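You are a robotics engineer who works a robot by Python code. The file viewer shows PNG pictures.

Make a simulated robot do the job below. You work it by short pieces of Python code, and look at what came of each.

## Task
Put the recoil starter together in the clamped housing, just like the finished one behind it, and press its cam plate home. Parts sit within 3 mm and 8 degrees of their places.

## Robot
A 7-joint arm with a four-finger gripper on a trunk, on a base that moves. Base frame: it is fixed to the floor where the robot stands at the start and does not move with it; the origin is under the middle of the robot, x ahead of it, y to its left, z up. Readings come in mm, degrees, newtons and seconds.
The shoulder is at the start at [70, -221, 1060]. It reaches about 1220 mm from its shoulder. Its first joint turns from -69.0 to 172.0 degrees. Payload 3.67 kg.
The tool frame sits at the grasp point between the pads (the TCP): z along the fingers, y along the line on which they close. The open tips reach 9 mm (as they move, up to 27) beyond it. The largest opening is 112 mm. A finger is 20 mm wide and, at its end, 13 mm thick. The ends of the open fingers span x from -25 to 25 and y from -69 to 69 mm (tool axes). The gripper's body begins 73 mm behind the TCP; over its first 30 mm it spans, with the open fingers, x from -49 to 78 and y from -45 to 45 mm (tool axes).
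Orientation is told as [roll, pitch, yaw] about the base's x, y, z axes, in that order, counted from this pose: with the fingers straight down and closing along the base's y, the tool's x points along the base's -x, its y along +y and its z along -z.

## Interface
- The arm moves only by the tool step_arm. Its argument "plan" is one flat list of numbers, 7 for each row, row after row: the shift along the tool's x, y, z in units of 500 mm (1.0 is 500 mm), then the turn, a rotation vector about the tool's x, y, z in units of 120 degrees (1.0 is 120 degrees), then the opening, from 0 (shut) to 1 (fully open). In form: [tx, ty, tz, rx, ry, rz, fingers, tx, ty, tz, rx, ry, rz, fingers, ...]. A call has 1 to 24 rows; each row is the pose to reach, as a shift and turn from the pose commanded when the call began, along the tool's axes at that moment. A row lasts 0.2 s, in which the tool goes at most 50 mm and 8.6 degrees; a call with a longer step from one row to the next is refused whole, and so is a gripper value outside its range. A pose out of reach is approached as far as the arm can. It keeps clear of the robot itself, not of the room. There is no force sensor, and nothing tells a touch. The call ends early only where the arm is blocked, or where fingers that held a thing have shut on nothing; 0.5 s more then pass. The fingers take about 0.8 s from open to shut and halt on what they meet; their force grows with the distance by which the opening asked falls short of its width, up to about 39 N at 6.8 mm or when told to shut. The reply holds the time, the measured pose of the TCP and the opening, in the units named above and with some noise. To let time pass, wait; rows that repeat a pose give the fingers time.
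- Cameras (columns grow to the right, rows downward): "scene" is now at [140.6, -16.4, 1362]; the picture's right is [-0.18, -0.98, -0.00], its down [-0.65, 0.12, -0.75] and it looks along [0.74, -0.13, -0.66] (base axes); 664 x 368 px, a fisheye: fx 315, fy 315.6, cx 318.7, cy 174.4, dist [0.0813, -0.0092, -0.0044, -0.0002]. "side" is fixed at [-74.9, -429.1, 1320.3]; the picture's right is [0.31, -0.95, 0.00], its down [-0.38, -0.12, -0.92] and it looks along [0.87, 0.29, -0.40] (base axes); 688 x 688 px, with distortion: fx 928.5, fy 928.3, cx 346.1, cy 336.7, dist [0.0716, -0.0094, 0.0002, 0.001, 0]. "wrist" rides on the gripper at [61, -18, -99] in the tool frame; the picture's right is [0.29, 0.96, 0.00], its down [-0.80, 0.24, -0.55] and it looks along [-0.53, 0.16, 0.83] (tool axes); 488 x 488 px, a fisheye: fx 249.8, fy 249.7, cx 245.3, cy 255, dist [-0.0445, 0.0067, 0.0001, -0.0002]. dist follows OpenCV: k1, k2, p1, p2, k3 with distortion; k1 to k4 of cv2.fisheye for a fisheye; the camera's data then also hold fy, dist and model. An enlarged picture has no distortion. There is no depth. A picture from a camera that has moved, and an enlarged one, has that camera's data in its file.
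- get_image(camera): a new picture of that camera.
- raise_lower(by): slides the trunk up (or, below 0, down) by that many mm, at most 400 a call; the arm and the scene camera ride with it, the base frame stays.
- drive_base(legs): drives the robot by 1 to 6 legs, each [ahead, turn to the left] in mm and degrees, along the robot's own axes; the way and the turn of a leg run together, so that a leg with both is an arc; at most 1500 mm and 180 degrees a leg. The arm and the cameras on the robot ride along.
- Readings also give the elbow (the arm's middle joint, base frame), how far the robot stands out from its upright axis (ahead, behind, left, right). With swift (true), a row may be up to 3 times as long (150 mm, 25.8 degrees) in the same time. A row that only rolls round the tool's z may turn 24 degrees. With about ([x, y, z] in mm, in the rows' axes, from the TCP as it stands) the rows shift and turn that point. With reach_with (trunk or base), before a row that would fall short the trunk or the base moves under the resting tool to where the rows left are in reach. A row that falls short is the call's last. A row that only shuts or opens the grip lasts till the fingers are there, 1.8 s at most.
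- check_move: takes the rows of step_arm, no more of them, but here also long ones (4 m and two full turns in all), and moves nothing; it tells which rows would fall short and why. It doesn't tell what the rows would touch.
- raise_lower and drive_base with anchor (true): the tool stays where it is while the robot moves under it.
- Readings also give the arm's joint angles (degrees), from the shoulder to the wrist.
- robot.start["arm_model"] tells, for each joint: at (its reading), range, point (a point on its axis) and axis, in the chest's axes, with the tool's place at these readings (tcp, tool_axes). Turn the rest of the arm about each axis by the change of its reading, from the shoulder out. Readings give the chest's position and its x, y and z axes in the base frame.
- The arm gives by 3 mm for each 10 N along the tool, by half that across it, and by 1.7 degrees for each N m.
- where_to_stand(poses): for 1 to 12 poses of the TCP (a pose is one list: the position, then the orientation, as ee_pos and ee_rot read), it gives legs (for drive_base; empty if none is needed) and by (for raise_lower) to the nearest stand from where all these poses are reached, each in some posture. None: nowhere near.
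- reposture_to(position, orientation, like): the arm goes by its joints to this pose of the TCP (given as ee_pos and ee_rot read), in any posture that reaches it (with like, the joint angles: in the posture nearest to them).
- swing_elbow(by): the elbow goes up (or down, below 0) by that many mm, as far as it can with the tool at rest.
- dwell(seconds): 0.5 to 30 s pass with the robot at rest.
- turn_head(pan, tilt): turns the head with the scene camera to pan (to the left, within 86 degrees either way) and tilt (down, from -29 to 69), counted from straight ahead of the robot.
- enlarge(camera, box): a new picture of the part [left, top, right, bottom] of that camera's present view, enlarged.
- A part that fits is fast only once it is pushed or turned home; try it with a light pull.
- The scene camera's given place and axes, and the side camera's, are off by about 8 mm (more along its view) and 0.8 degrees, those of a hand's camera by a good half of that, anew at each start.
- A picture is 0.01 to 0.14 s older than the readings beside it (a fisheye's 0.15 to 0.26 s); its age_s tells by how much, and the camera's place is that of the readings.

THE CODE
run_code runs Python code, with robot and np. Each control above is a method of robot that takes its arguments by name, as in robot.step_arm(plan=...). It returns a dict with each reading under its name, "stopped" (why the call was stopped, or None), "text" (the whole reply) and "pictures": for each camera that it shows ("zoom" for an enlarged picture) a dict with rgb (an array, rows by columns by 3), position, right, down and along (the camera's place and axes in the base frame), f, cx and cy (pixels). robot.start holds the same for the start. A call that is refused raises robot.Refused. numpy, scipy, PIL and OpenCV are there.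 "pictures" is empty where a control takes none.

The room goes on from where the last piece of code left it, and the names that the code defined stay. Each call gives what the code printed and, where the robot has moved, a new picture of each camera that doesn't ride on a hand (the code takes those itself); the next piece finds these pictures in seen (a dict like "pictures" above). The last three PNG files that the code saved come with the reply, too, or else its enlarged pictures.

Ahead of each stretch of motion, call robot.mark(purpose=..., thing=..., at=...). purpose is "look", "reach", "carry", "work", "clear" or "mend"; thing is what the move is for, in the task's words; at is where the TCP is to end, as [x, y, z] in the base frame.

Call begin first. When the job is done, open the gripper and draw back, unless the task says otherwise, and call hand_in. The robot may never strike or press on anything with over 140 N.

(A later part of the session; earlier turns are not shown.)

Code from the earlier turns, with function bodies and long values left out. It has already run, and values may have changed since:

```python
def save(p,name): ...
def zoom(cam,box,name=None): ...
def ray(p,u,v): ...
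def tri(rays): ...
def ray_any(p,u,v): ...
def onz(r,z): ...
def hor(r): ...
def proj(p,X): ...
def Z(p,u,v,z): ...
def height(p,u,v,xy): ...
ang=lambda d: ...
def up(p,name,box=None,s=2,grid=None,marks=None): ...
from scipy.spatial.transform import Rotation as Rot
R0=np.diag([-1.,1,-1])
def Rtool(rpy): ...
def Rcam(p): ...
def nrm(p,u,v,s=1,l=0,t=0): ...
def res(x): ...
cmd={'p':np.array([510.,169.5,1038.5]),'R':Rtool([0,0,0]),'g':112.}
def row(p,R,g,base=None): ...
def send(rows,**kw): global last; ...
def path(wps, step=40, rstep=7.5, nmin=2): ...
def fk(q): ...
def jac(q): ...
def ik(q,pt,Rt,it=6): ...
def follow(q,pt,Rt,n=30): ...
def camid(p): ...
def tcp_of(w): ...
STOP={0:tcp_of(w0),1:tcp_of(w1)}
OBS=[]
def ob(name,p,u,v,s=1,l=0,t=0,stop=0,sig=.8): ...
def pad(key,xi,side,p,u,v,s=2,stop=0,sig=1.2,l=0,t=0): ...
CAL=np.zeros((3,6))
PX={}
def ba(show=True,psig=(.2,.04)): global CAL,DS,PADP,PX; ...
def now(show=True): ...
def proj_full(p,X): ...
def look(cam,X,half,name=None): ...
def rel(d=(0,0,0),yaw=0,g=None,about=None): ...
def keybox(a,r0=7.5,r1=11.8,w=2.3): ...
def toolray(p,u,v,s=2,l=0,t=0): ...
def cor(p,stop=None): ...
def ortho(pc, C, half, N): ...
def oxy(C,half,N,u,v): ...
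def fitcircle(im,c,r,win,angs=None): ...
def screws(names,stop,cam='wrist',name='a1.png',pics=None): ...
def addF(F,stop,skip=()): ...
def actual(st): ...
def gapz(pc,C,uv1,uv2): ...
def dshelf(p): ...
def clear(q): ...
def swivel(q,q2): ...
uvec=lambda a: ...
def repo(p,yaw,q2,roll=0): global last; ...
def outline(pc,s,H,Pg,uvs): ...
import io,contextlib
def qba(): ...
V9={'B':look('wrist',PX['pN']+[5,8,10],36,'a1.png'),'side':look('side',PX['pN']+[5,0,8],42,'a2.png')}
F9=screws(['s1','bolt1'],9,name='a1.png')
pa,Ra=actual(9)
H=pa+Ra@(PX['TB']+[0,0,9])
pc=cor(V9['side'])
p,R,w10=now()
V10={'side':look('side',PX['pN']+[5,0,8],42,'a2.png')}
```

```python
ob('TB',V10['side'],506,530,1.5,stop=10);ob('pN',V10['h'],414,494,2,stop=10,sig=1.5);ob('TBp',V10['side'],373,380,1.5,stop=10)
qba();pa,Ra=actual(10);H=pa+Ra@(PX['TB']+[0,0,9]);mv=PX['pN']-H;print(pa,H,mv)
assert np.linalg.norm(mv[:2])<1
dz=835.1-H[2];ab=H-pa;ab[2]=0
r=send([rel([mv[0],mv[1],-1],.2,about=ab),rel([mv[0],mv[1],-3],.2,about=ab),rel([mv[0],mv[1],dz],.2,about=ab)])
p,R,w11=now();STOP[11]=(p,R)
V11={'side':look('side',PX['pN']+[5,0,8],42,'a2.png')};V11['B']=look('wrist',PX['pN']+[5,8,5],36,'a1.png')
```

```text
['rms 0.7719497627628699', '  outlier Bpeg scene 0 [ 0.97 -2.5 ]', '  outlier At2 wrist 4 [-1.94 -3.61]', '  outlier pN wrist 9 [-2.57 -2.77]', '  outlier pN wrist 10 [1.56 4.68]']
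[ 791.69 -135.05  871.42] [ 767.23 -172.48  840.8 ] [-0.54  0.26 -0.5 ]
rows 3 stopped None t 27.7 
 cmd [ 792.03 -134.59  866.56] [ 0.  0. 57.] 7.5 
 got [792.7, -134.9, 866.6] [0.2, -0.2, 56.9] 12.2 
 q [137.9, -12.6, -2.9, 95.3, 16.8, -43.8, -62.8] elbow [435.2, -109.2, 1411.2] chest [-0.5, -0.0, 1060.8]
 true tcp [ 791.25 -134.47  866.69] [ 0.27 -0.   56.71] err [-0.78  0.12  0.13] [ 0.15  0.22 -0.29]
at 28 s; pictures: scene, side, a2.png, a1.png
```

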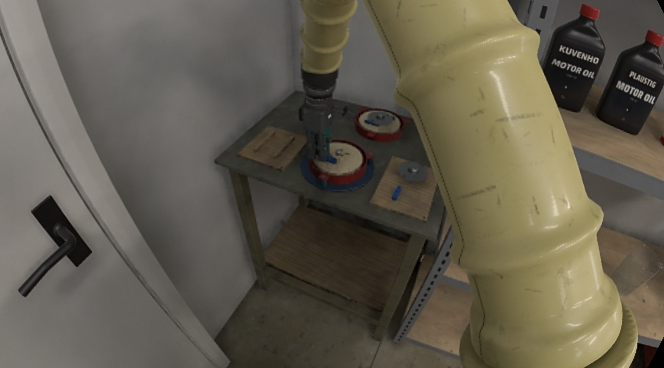

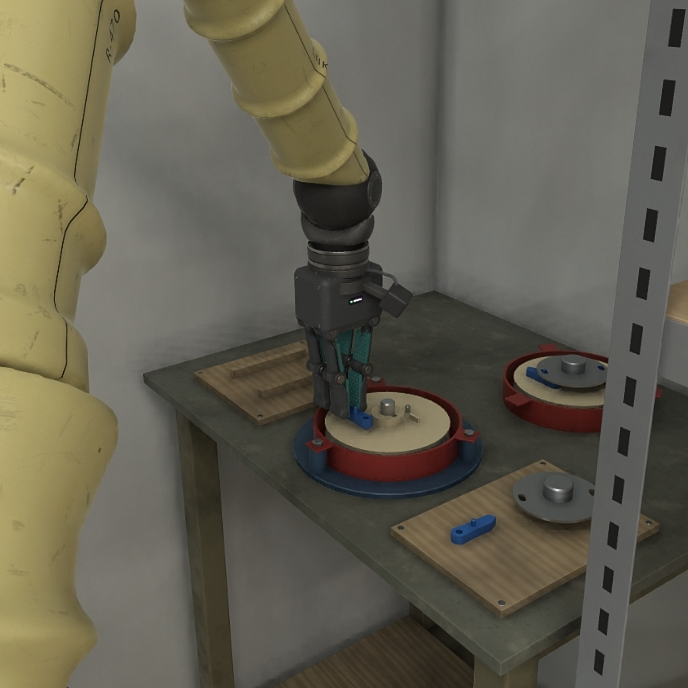

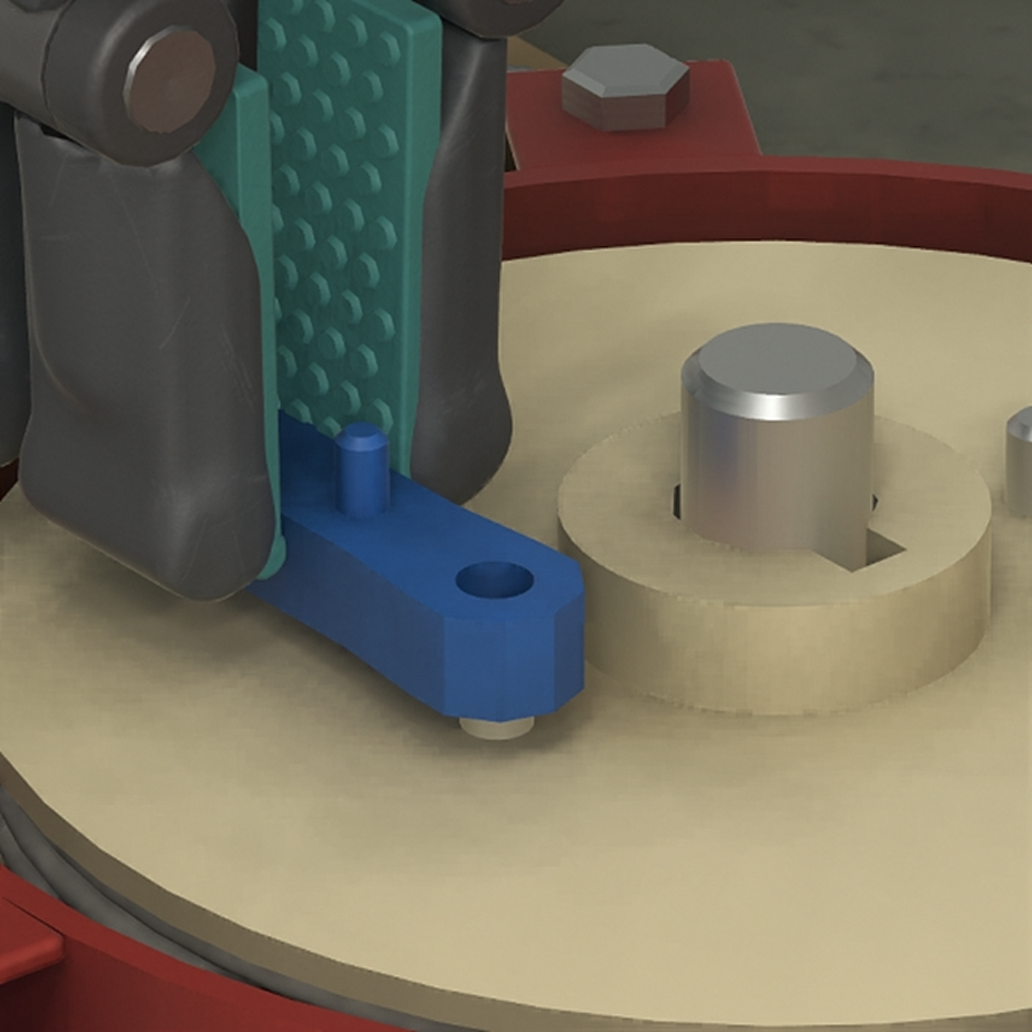

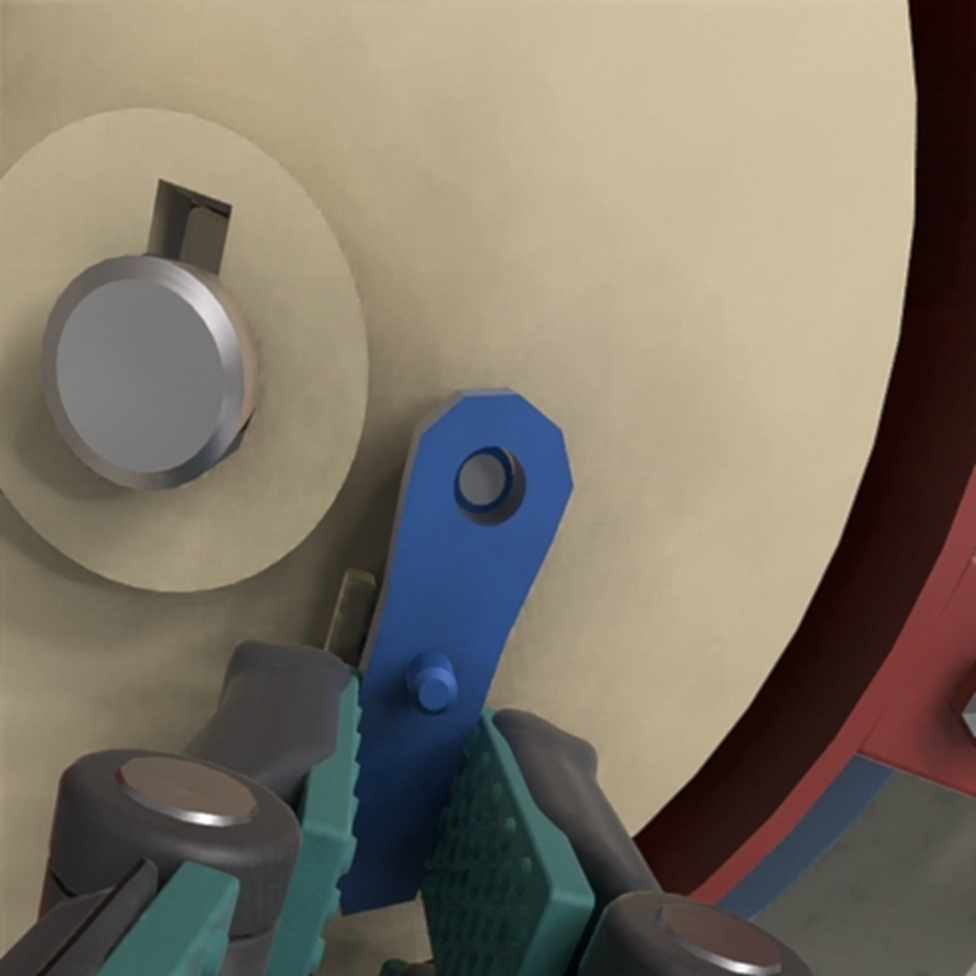

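```python
pc=cor(V11['side']);zt_=height(pc,494.5/1.5,579/1.5,PX['pN']);zf=height(pc,497/1.5,722/1.5,PX['pN']);print(zt_,zf,zt_-zf)
c=Z(pc,496/1.5,620/1.5,zt_);print('thick',zt_-height(pc,496/1.5,721/1.5,c))
Hh=np.r_[PX['pN'][:2],0];e=uvec(56.8);s_=uvec(146.8)
print('tip',height(pc,268/1.5,579/1.5,Hh+e*20+s_*7.3),height(pc,207/1.5,600/1.5,Hh+e*22+s_*14),height(pc,207/1.5,600/1.5,Hh+e*21+s_*16))
```

```text
845.4917594039471 832.2334960726125 13.258263331334547
thick 9.302872669782118
tip 839.8273073804676 839.3659281357097 840.4634823469606
at 28 s; pictures: none, as the robot has not moved
```

```python
r=send([rel([0,0,-1.2]),rel([0,0,-1.2],g=19)])
V12={'side':look('side',PX['pN']+[5,0,8],42,'a2.png')};V12['B']=look('wrist',PX['pN']+[5,8,5],36,'a1.png')
```

```text
rows 2 stopped None t 28.5 
 cmd [ 792.03 -134.59  865.36] [ 0.  0. 57.] 19 
 got [790.6, -135.4, 865.5] [-0.1, -0.2, 56.8] 19.1 
 q [137.9, -12.6, -2.9, 95.6, 16.8, -43.0, -62.8] elbow [435.2, -109.2, 1411.2] chest [-0.2, -0.2, 1060.7]
at 28 s; pictures: scene, side, a2.png, a1.png
```

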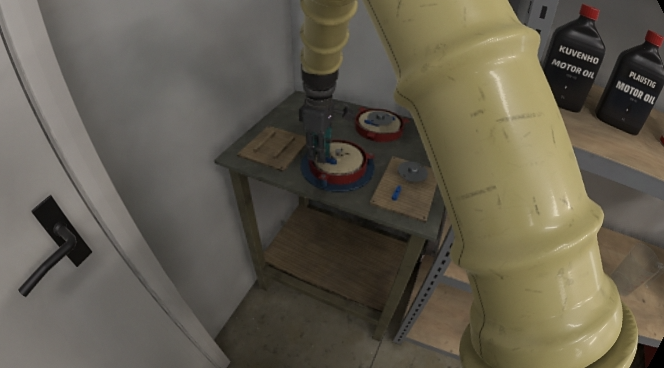

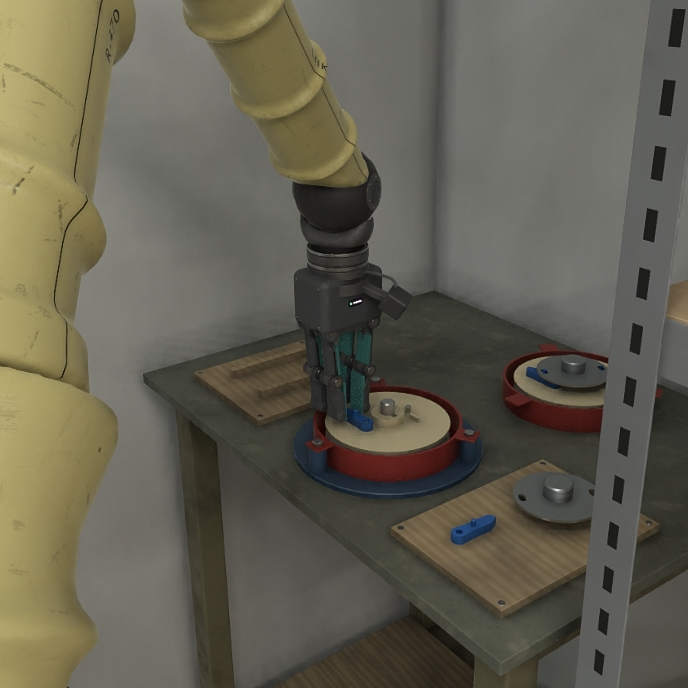

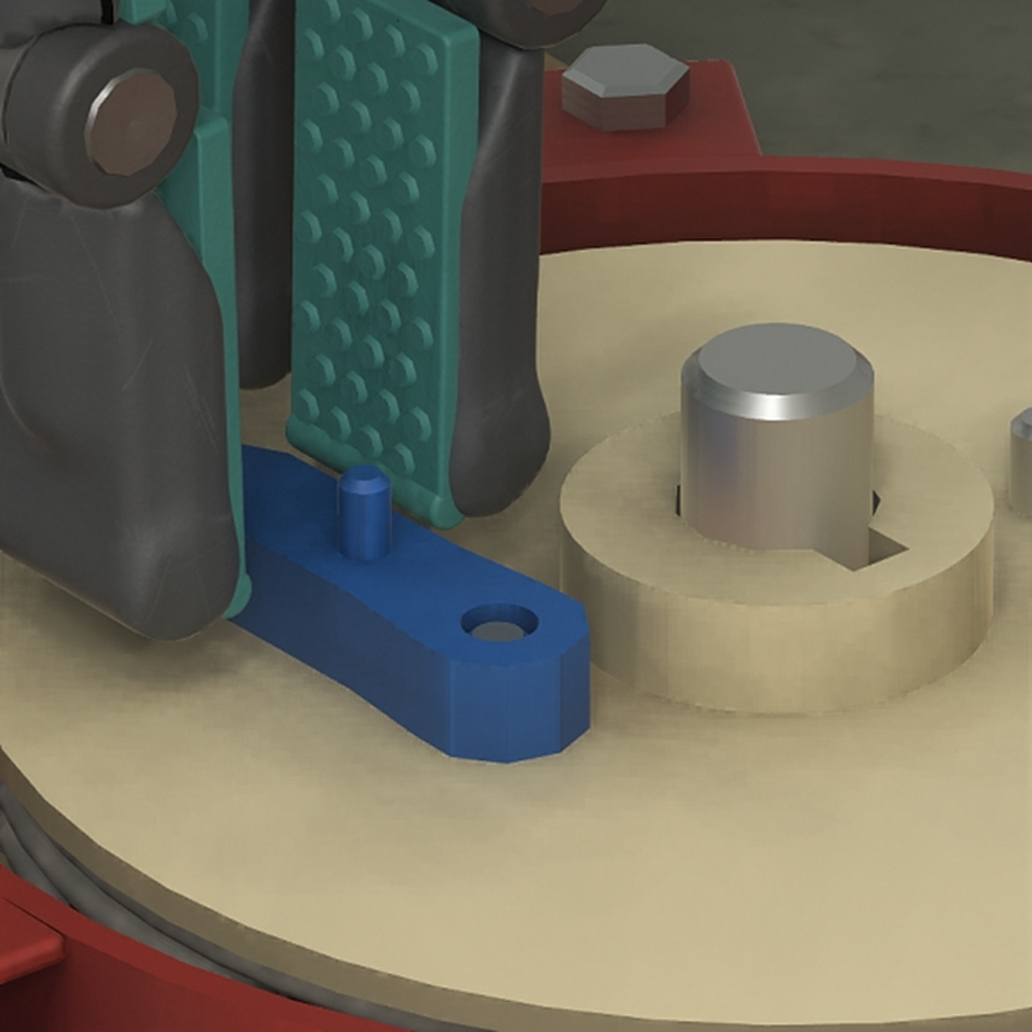

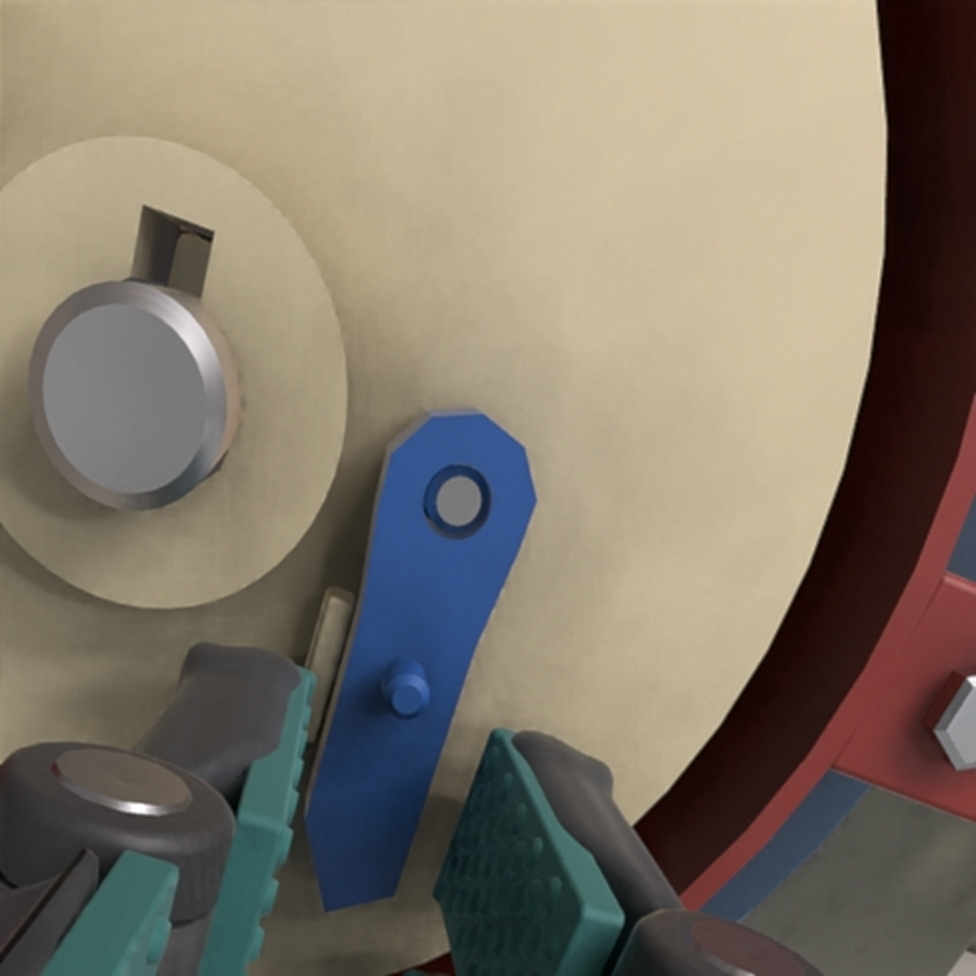

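```python
OBS[:]=[o for o in OBS if not(o[0]=='pN' and o[4] in(9,10)) and not(o[0]=='At2' and o[4]==4)];qba()
aA=ang(PX['Apeg']-PX['Ahole']);RA=Rtool([0,-20,aA]);corner=np.array([25,0,26.3])
cA=PX['Ahole']+19.5*uvec(aA);cA[2]=PX['Ahole'][2]-5.5;gA=cA-RA@corner;print(aA,gA,'far corner',gA+RA@[-25,0,26.3])
c0=cmd['p']
rows=path([(c0+[0,0,20],[0,0,57],19),(c0+[-14,-14,40],[0,-2,48],22),(gA+[14,22,52],[0,-18,aA+10],24),(gA+[0,0,22],RA,22)],step=32,rstep=7.8)
q=np.array(last['joint angles'])
for p_,R_,g_ in rows:
    q=ik(q,p_,R_);print(p_.round(),round((p_+R_@corner)[2]),q.round(),clear(q))
pl=[float(v) for x in rows for v in row(*x)];print(robot.check_move(plan=pl)['text'])
```

```text
['rms 0.6475994449908149', '  outlier Bpeg scene 0 [ 0.97 -2.52]']
-38.150348336566836 [ 660.14 -320.84  845.01] far corner [ 685.68 -340.9   828.85]
[ 792. -135.  875.] 848 [139. -13.  -3.  95.  17. -44. -63.] (244, 243)
[ 790. -136.  893.] 866 [140. -13.  -3.  96.  17. -45. -61.] (242, 246)
[ 777. -149.  905.] 878 [143. -12.  -4.  99.  20. -44. -58.] (232, 247)
[ 767. -162.  905.] 878 [144. -13.  -5. 102.  23. -41. -54.] (226, 252)
[ 757. -175.  905.] 877 [145. -13.  -7. 104.  25. -39. -50.] (220, 258)
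[ 747. -188.  905.] 876 [146. -14.  -8. 107.  28. -36. -47.] (212, 263)
[ 737. -202.  905.] 875 [147. -14.  -9. 109.  31. -34. -43.] (202, 269)
[ 728. -216.  904.] 874 [147. -14. -10. 112.  34. -31. -40.] (192, 274)
[ 718. -230.  903.] 873 [148. -15. -11. 114.  37. -29. -36.] (181, 278)
[ 709. -245.  902.] 871 [149. -15. -13. 116.  39. -27. -33.] (169, 283)
[ 699. -260.  901.] 870 [149. -16. -14. 118.  42. -25. -30.] (156, 286)
[ 690. -275.  900.] 868 [149. -16. -15. 120.  45. -23. -26.] (142, 290)
[ 680. -290.  898.] 866 [149. -16. -16. 121.  48. -21. -23.] (128, 292)
[ 670. -305.  893.] 860 [149. -17. -17. 123.  51. -19. -19.] (116, 296)
[ 663. -316.  874.] 841 [147. -17. -18. 124.  54. -16. -17.] (109, 288)
[ 660. -321.  867.] 834 [146. -17. -18. 124.  55. -15. -17.] (107, 285)
every row is in reach
at 28 s; pictures: scene, side
```

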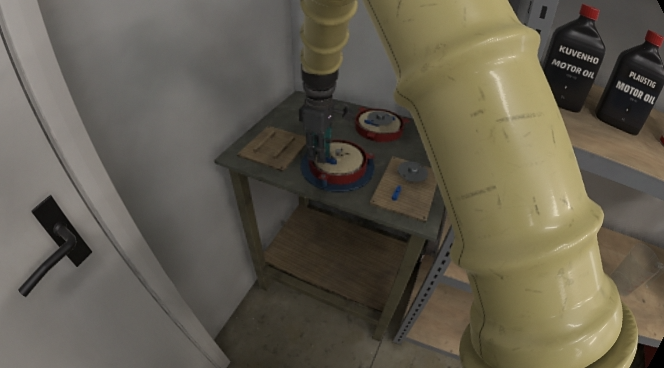

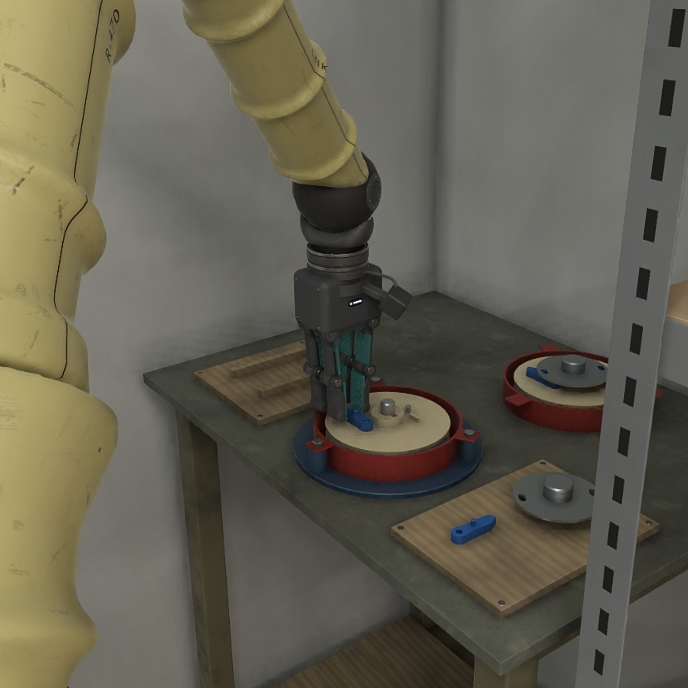

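```python
robot.mark(purpose='reach',thing='second pawl',at=[float(v) for v in gA])
r=send(rows)
p,R,w13=now();STOP[13]=(p,R)
V13={'A':look('wrist',PX['Apeg']+[10,-8,-7],45,'a1.png'),'side':look('side',PX['At1']+[0,0,15],55,'a2.png'),'pul':look('side',PX['post']-[0,0,15],62,'a3.png')}
F13=screws(['s1','s4'],13,name='a4.png');addF(F13,13);up(V13['A'],'a1.png');up(V13['side'],'a2.png',s=1.5);up(V13['pul'],'a3.png',s=1.5)
```

```text
rows 16 stopped None t 32.1 
 cmd [ 660.14 -320.84  867.01] [ -0.   -20.   -38.15] 22.0 
 got [660.4, -320.5, 867.8] [0.0, -20.0, -38.1] 22.5 
 q [147.2, -13.8, -15.7, 124.3, 44.2, -12.4, -7.5] elbow [375.9, -107.2, 1466.9] chest [-0.5, -0.4, 1059.3]
 true tcp [ 658.58 -320.04  866.23] [ -0.1  -19.83 -37.99] err [-1.56  0.79 -0.78] [0.04 0.19 0.13]
s1 offset [-2.4  -1.67  0.  ] r 3.15
s4 offset [-1.31  0.19  0.  ] r 3.1
at 32 s; pictures: scene, side, a1.png, a2.png, a3.png
```

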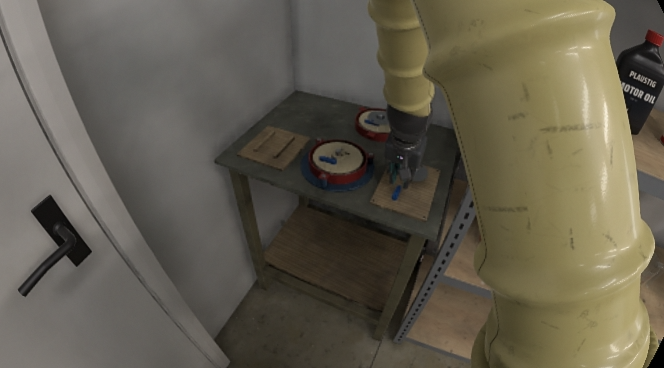

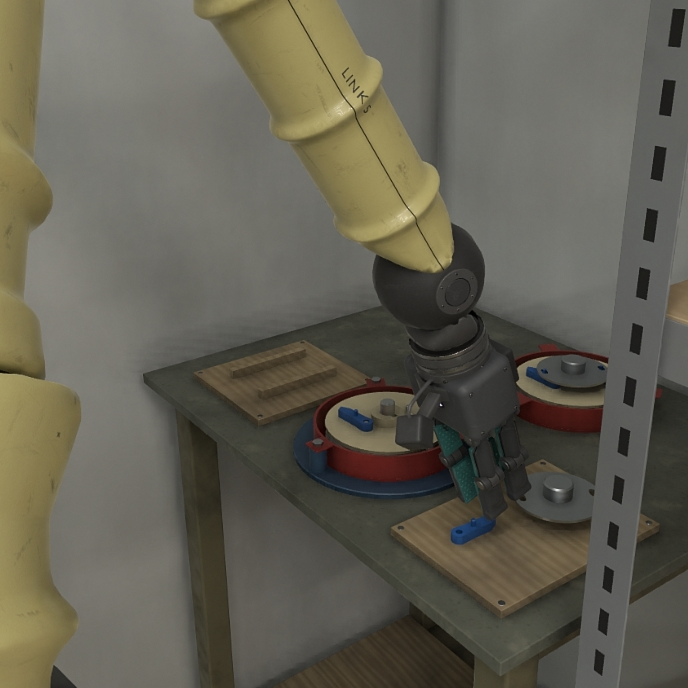

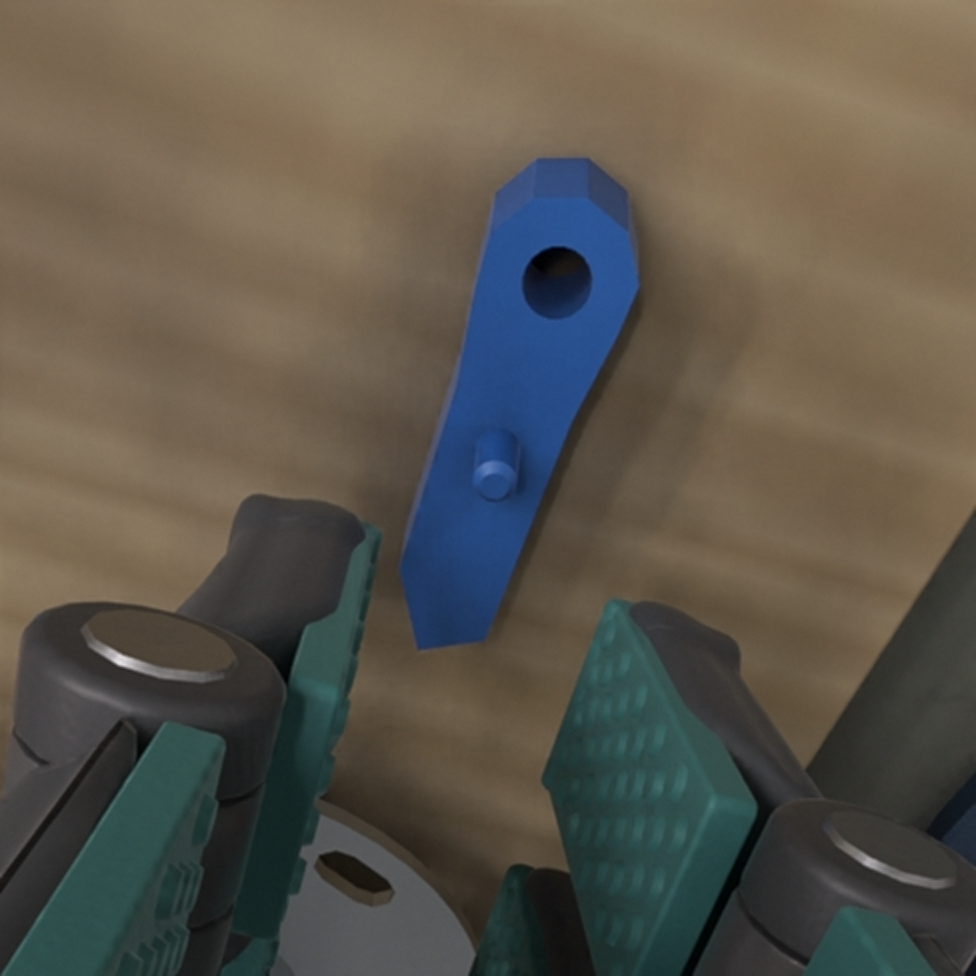

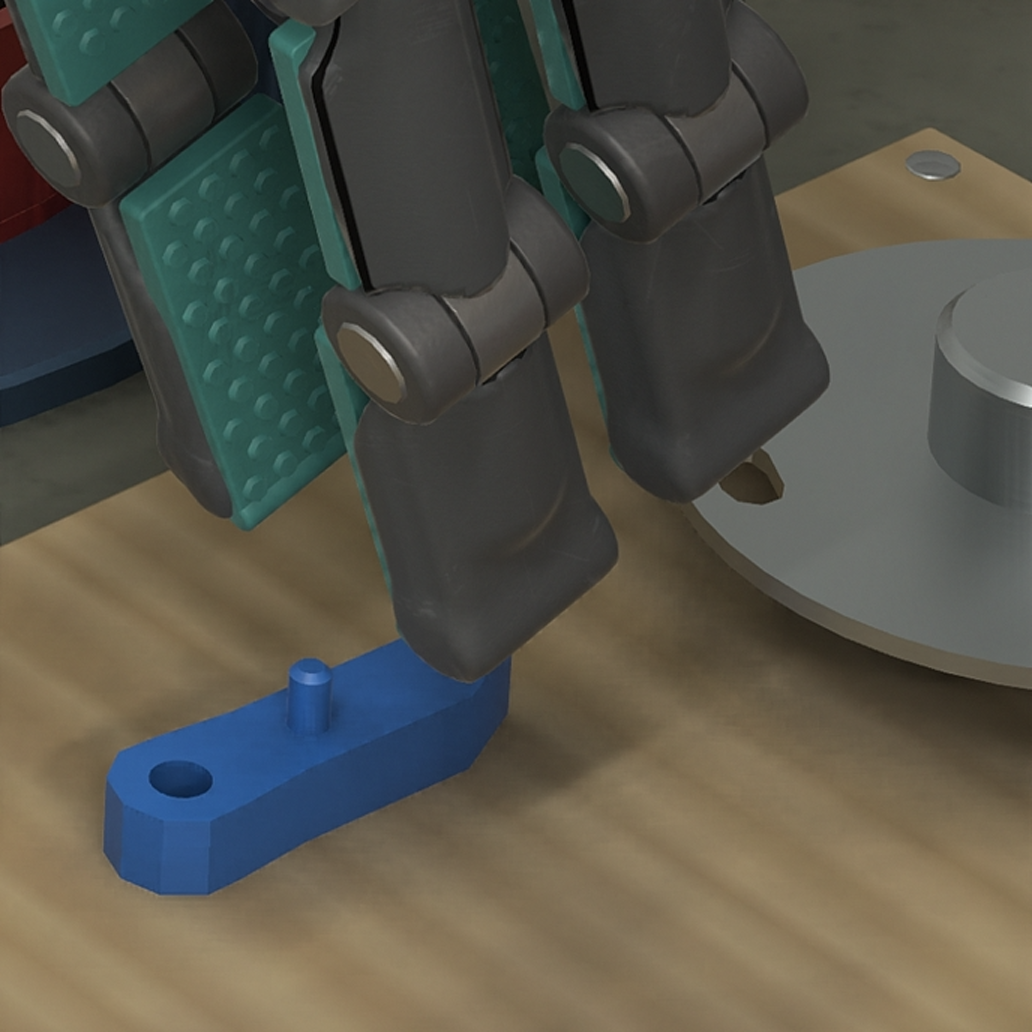

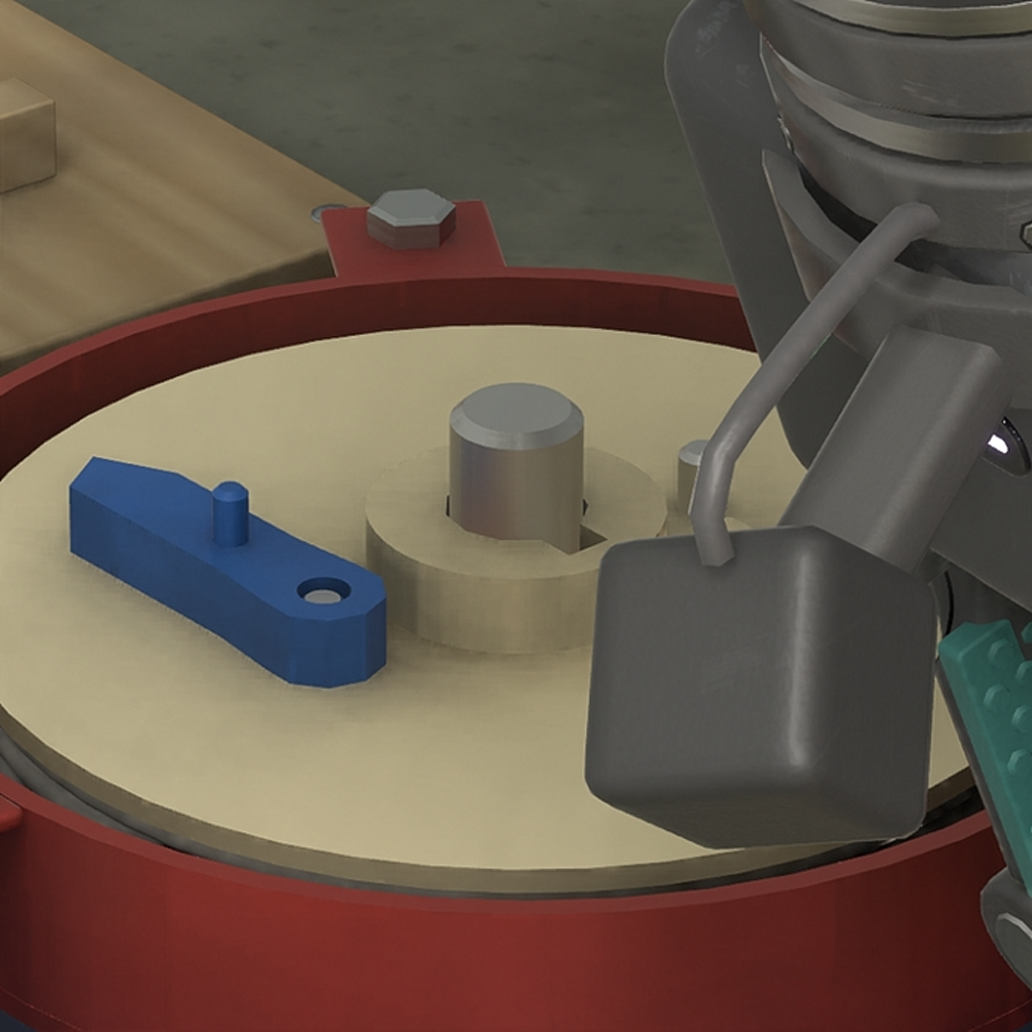

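```python
ob('Ahole',V13['A'],557,283,2,stop=13);ob('Apeg',V13['A'],494,484,2,stop=13);ob('At1',V13['A'],416,649,2,stop=13);ob('At2',V13['A'],486,640,2,stop=13);ob('slot1',V13['A'],355,878,2,stop=13)
ob('Tk13-',V13['A'],159,642,2,stop=13,sig=1.5);ob('Tk13+',V13['A'],891,845,2,stop=13,sig=1.5);ob('Tk13-',V13['side'],368,364,1.5,stop=13);ob('Tk13+',V13['side'],44,148,1.5,stop=13)
ob('Tc13',V13['A'],614,602,2,stop=13,sig=2);ob('Tc13',V13['side'],246,527,1.5,stop=13,sig=2)
qba();pa,Ra=actual(13);print(pa,Rot.from_matrix(Ra@R0.T).as_euler('xyz',degrees=True),PX['Tk13-'],PX['Tk13+'],PX['Tc13'])
aA=ang(PX['Apeg']-PX['Ahole']);cA=PX['Ahole']+19.5*uvec(aA)+.12*uvec(aA+90);cA[2]=PX['Ahole'][2]-5.5;mv=cA-(pa+Ra@corner);print(aA,mv)
```

```text
['rms 0.667624228479817', '  outlier Bpeg scene 0 [ 0.99 -2.57]', '  outlier Tk13- wrist 13 [ 0.82 -3.11]']
[ 659.85 -319.13  867.88] [ -0.09 -19.86 -37.98] [ 26.41 -24.75 -20.02] [ 25.07  26.42 -17.75] [24.05 12.77 29.97]
-38.2859742357666 [  0.17  -1.78 -23.34]
at 32 s; pictures: none, as the robot has not moved
```

```python
p,R,w=now();print(w['age_s'],V13['A']['age_s'],V13['side']['age_s'])
V14={'A':look('wrist',PX['Apeg']+[10,-8,-7],45,'a1.png'),'side':look('side',PX['At1']+[0,0,15],55,'a2.png')}
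for k in V14: print(k,[(v[k]['f'],v[k]['cx'],v[k]['cy'],v[k]['position']) for v in (V13,V14)])
print([f[1]['position'] for f in F13],w13['position'])
F14=screws(['s1','s4'],13,name='a3.png')
```

```text
true tcp [ 658.58 -320.04  866.23] [ -0.1  -19.83 -37.99] err [-1.56  0.79 -0.78] [0.04 0.19 0.13]
0.244 0.244 0.073
A [(643.6, 211.9, 498.3, array([ 575.9, -278.1,  938.7])), (647.8, 213.4, 500.8, array([ 575.9, -278.1,  938.7]))]
side [(5580.6, -555.1, -647.7, array([ -74.9, -429.1, 1320.3])), (5580.6, -555.1, -647.7, array([ -74.9, -429.1, 1320.3]))]
[array([ 575.9, -278.1,  938.7]), array([ 575.9, -278.1,  938.7])] [ 575.9 -278.1  938.7]
s1 offset [-1.94 -1.41  0.  ] r 3.08
s4 offset [-0.99  0.12  0.  ] r 3.11
at 32 s; pictures: a1.png, a2.png, a3.png
```

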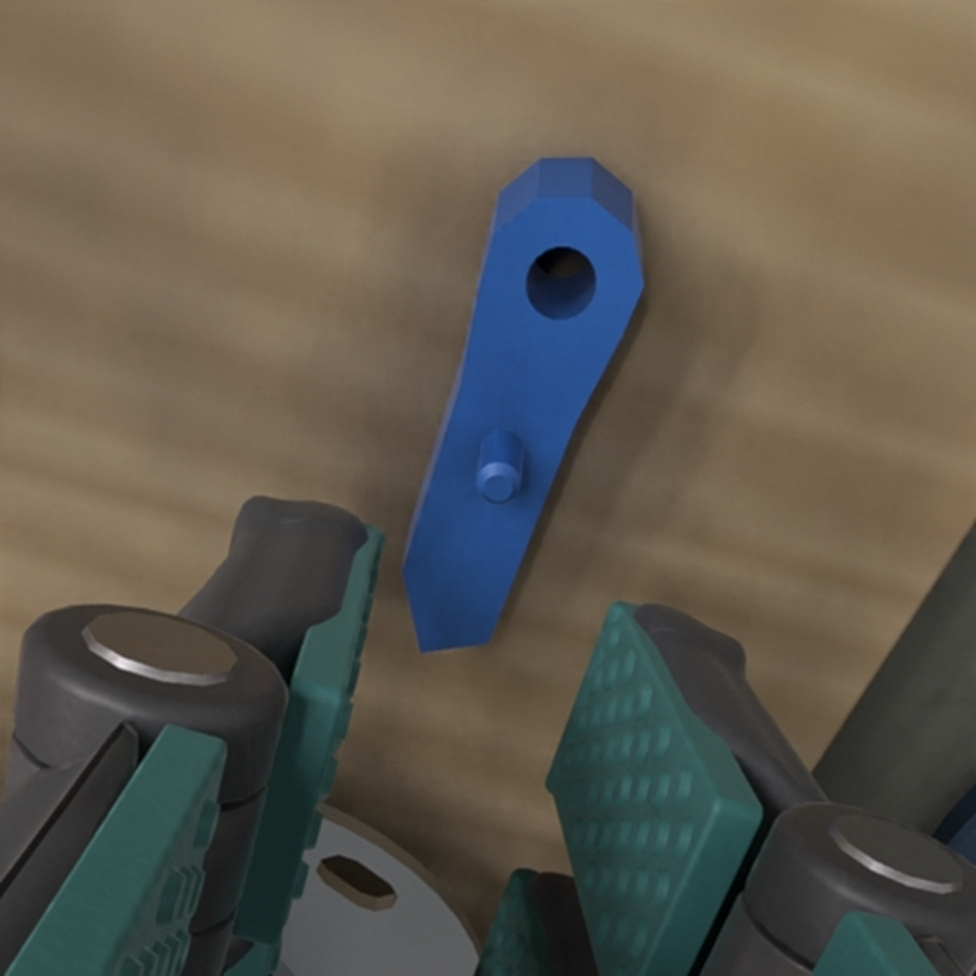

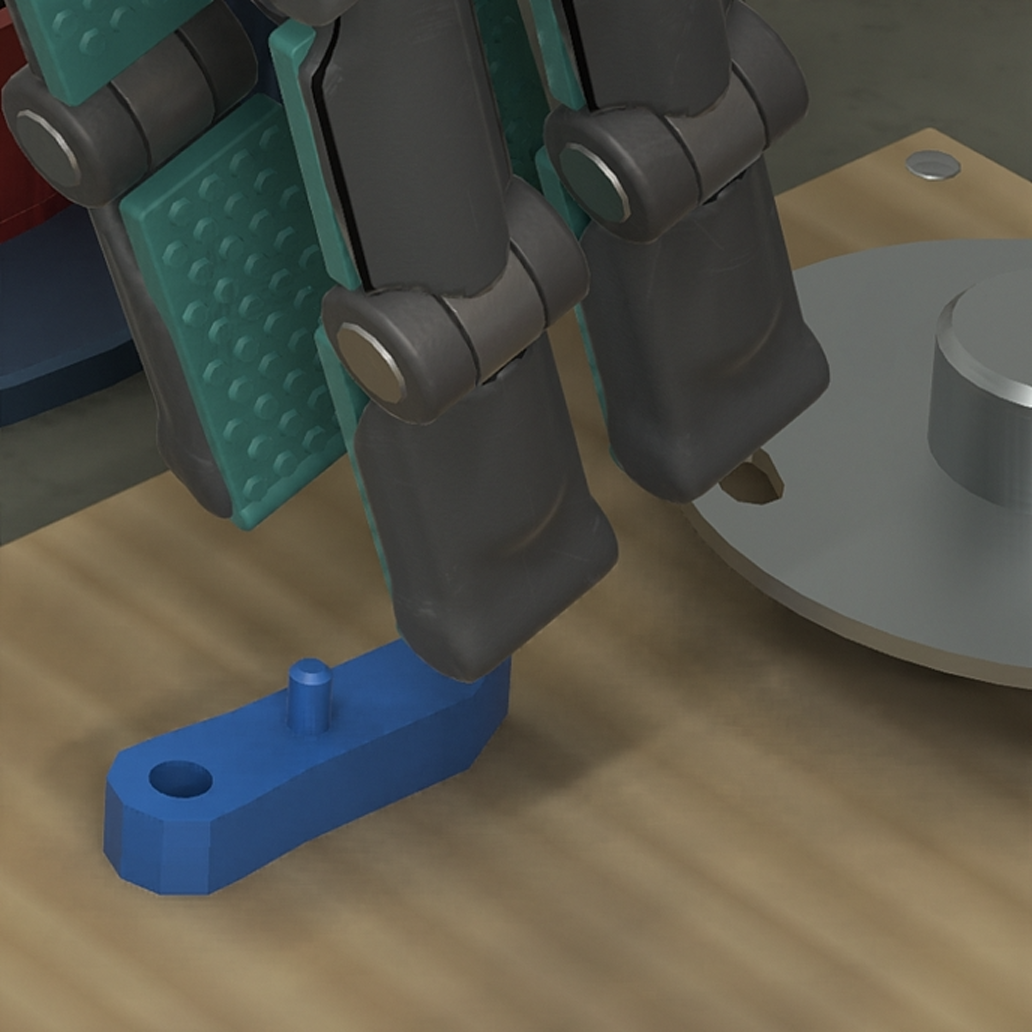

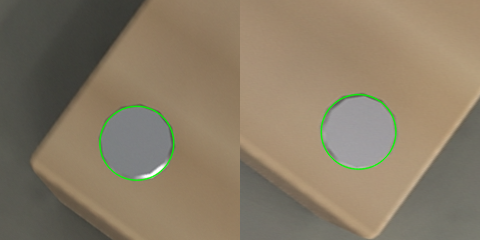

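```python
def split_side():
    for i,o in enumerate(OBS):
        if o[1]=='side' and o[0][0] in 'TP' and o[4]<100:
            STOP[o[4]+100]=STOP[o[4]];OBS[i]=o[:4]+(o[4]+100,)+o[5:]
OBS[:]=[o for o in OBS if o[0] not in('Tk13-','Tk13+','Tc13','TB','TBp') and o[4] not in (9,10)]
split_side()
for k in list(STOP):
    if not any(o[4]==k for o in OBS): STOP.pop(k)
def qba():
    with contextlib.redirect_stdout(io.StringIO()) as f: ba(False,psig=(.8,.08))
    print([l[:60] for l in f.getvalue().splitlines() if 'rms' in l or 'outlier' in l or 'mount' in l])
qba();print(CAL)
for k in ['post','pN','pF','Ahole','Apeg','knob','slot1']: print(k,PX[k])
def knuckle(g,s): y=g/2+12.7;return np.array([26.8,s*y,-77.6+np.sqrt(55.3**2-(y-28.1)**2)])
def sideoff(pic,u,v,Y,P=None,R=None):
    o,d=ray(cor(pic),(u+.5)/1.5-.5,(v+.5)/1.5-.5);X=(cmd['p'] if P is None else P)+(cmd['R'] if R is None else R)@Y;e=o+d*((X-o)@d)-X;return e
print(sideoff(V13['side'],368,364,knuckle(22.3,-1)),sideoff(V13['side'],44,148,knuckle(22.3,1)),sideoff(V13['side'],246,527,np.array([25,11.3,26.4])))
aA=ang(PX['Apeg']-PX['Ahole']);cA=PX['Ahole']+19.5*uvec(aA)+.12*uvec(aA+90);cA[2]=PX['Ahole'][2]-5.5;print(aA,cA-(cmd['p']+cmd['R']@corner),actual(13)[0])
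```

```text
['rms 0.5806818401683622', "wrist mount [ 54.65 -16.69 -98.29] hw 9.898370883172717 {'0'", '  outlier Bpeg scene 0 [ 0.87 -2.52]']
[[ -3.84   0.7    5.83   0.1    0.19   0.81]
 [  1.89   2.23 -11.08   0.08  -0.05  -0.23]
 [ -0.58   4.98   4.17   0.27   0.03   0.49]]
post [ 791.67 -188.78  855.5 ]
pN [ 766.68 -172.15  840.09]
pF [ 816.63 -205.24  840.12]
Ahole [ 633.04 -299.93  817.09]
Apeg [ 646.36 -310.47  823.76]
knob [ 708.24 -379.15  839.04]
slot1 [ 694.03 -347.76  824.44]
[-0.53  0.45 -0.73] [-0.4   1.18 -0.27] [-0.41  1.35 -0.27]
-38.362327176470785 [ -0.33  -0.06 -22.15] [ 659.78 -319.09  868.25]
at 32 s; pictures: none, as the robot has not moved
```

```python
r=send([rel([-.2,-.3,-9],-.2,g=21),rel([-.2,-.3,-18],-.2,g=19),rel([-.2,-.3,-22.1],-.2,g=19),rel([-.2,-.3,-22.1],-.2,g=7)])
p,R,w15=now();STOP[15]=(p,R)
V15={'A':look('wrist',PX['Apeg']+[0,0,-7],36),'side':look('side',PX['At1']+[0,0,15],55)}
F15=screws(['s1','s4'],15,name='a3.png');addF(F15,15);up(V15['A'],'a1.png');up(V15['side'],'a2.png',s=1.5)
```

```text
rows 4 stopped None t 33.7 
 cmd [ 659.94 -321.14  844.91] [ -0.   -20.   -38.35] 7 
 got [660.4, -320.8, 846.0] [0.0, -19.8, -38.5] 11.8 
 q [145.3, -12.3, -14.6, 124.2, 44.6, -9.7, -7.5] elbow [390.3, -119.5, 1460.0] chest [-0.4, -0.2, 1059.3]
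 true tcp [ 659.22 -319.92  846.07] [ -0.11 -19.79 -38.53] err [-0.71  1.22  1.16] [ 0.05  0.23 -0.22]
s1 offset [1.29 1.15 0.  ] r 3.17
s4 offset [ 0.21 -0.09  0.  ] r 3.15
at 34 s; pictures: scene, side, a3.png, a1.png, a2.png
```

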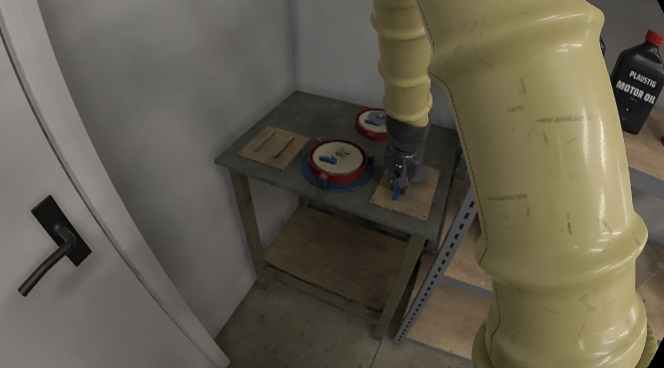

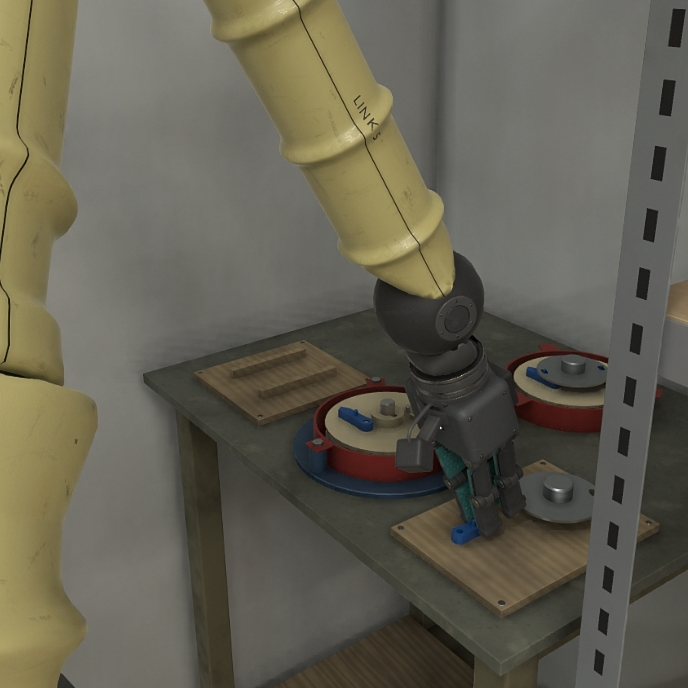

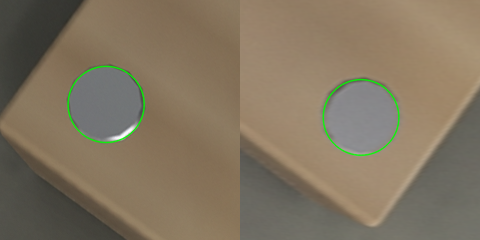

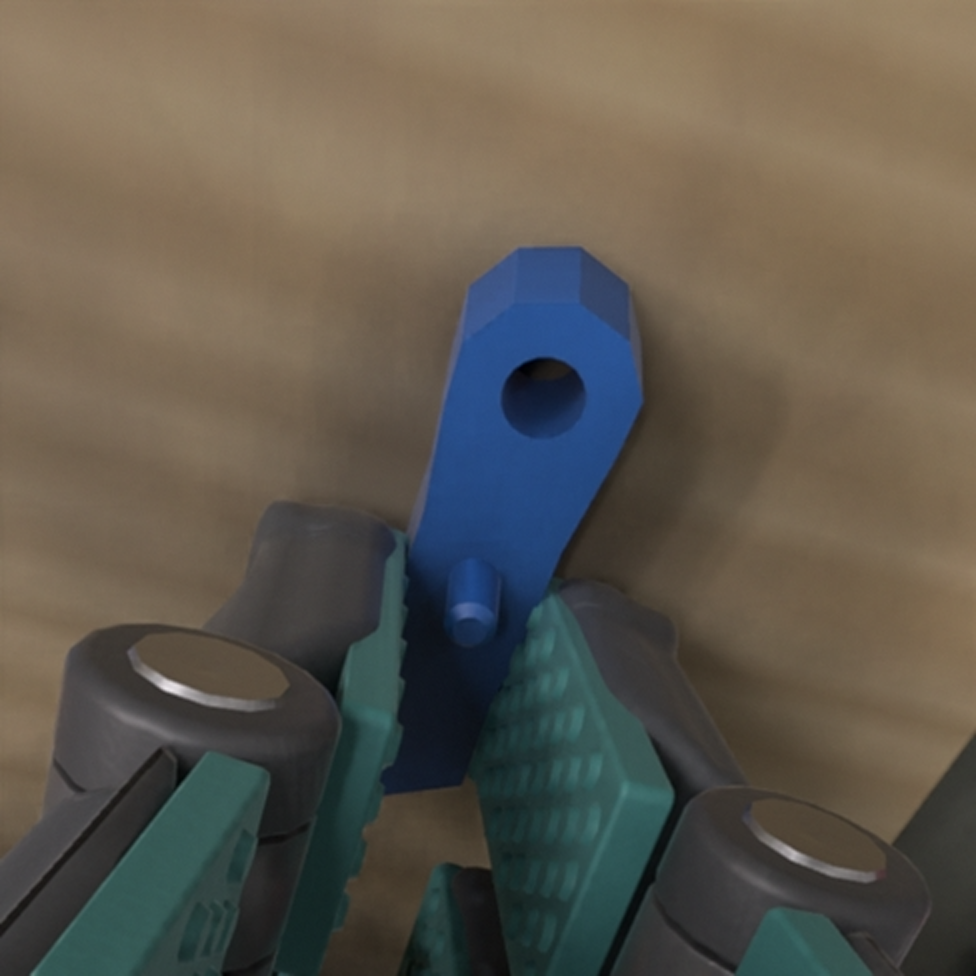

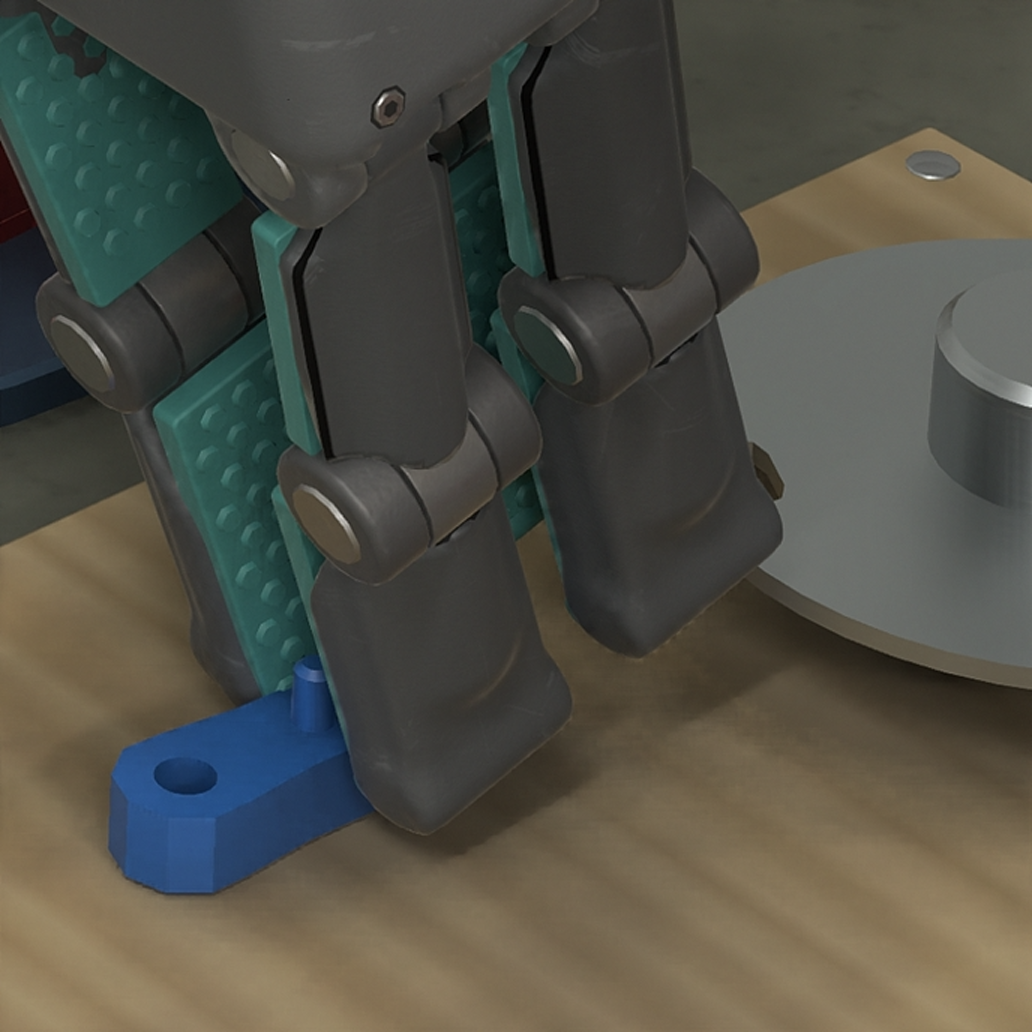

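```python
ob('TA',V15['A'],543,398,2,stop=15);ob('TA',V15['side'],185,776,1.5,stop=15);ob('TAp',V15['A'],469,631,2,stop=15);ob('TAp',V15['side'],314,662,1.5,stop=15);ob('Tb-',V15['side'],258,166,1.5,stop=15,sig=1.5)
qba();pa,Ra=actual(15);print(pa,Rot.from_matrix(Ra@R0.T).as_euler('xyz',degrees=True));hT,pT=PX['TA'],PX['TAp'];print(hT,pT,pa+Ra@hT,pa+Ra@pT,ang(Ra@(pT-hT)),'corner',pa+Ra@corner)
aF=ang(PX['pF']-PX['pN'])-90+.5;yawF=aF-(ang(Ra@(pT-hT))-Rot.from_matrix(Ra@R0.T).as_euler('xyz',degrees=True)[2]);RF=Rtool([0,-19.9,yawF])
tgt=PX['pF']+[0,0,9+3]-RF@hT;print(aF,yawF,tgt)
g=7;c0=cmd['p']
rows=path([(c0+[0,0,20],cmd['R'],g),(c0+[22,16,48],[0,-20,-52],g),([*(tgt[:2]+[-6,-8]),898],[0,-20,yawF+4],g),(tgt+[0,0,1.5],RF,g)],step=32,rstep=7.8)+[(tgt,RF,g)]
q=np.array(last['joint angles'])
for p_,R_,g_ in rows:
    q=ik(q,p_,R_);print(p_.round(),(p_+R_@hT).round(),q.round(),clear(q))
print(robot.check_move(plan=[float(v) for x in rows for v in row(*x)])['text'])
```

```text
['rms 0.5836120115641058', "wrist mount [ 54.67 -16.7  -98.27] hw 9.896475722381487 {'0'"]
[ 658.86 -320.47  845.19] [ -0.15 -19.83 -38.49]
[40.27 -0.23 14.69] [21.97 -0.2  13.68] [ 632.94 -300.2   817.71] [ 646.16 -310.67  824.88] -38.38559037324543 corner [ 647.39 -311.43  811.97]
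-123.00815501745481 -123.11674807559125 [ 798.87 -232.78  879.8 ]
[ 660. -321.  854.] [ 634. -301.  827.] [146. -13. -15. 124.  44. -10.  -8.] (107, 253)
[ 661. -320.  873.] [ 637. -299.  845.] [147. -16. -17. 124.  45. -14.  -5.] (112, 283)
[ 675. -310.  890.] [ 653. -285.  862.] [146. -24. -21. 121.  48. -22.   4.] (138, 333)
[ 689. -301.  894.] [ 670. -274.  866.] [143. -29. -25. 118.  49. -28.  13.] (162, 355)
[ 701. -294.  895.] [ 687. -264.  867.] [140. -33. -29. 115.  49. -34.  22.] (184, 365)
[ 714. -287.  896.] [ 704. -256.  868.] [136. -36. -33. 112.  49. -39.  31.] (206, 371)
[ 728. -281.  896.] [ 721. -249.  869.] [133. -38. -36. 109.  48. -44.  41.] (227, 372)
[ 741. -275.  897.] [ 738. -242.  869.] [130. -39. -39. 105.  47. -49.  50.] (246, 372)
[ 753. -268.  897.] [ 755. -235.  870.] [127. -40. -42. 102.  46. -54.  59.] (265, 370)
[ 766. -261.  898.] [ 772. -229.  870.] [125. -40. -45.  98.  45. -58.  68.] (283, 367)
[ 778. -253.  898.] [ 788. -222.  870.] [123. -40. -47.  94.  44. -63.  77.] (299, 363)
[ 789. -244.  898.] [ 803. -215.  870.] [121. -39. -48.  91.  44. -67.  85.] (313, 359)
[ 796. -236.  890.] [ 813. -208.  863.] [119. -39. -49.  89.  45. -70.  91.] (321, 355)
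[ 799. -233.  881.] [ 817. -205.  854.] [118. -39. -49.  88.  45. -70.  93.] (325, 354)
[ 799. -233.  880.] [ 817. -205.  852.] [118. -39. -49.  88.  45. -70.  93.] (325, 354)
every row is in reach
at 34 s; pictures: scene, side
```

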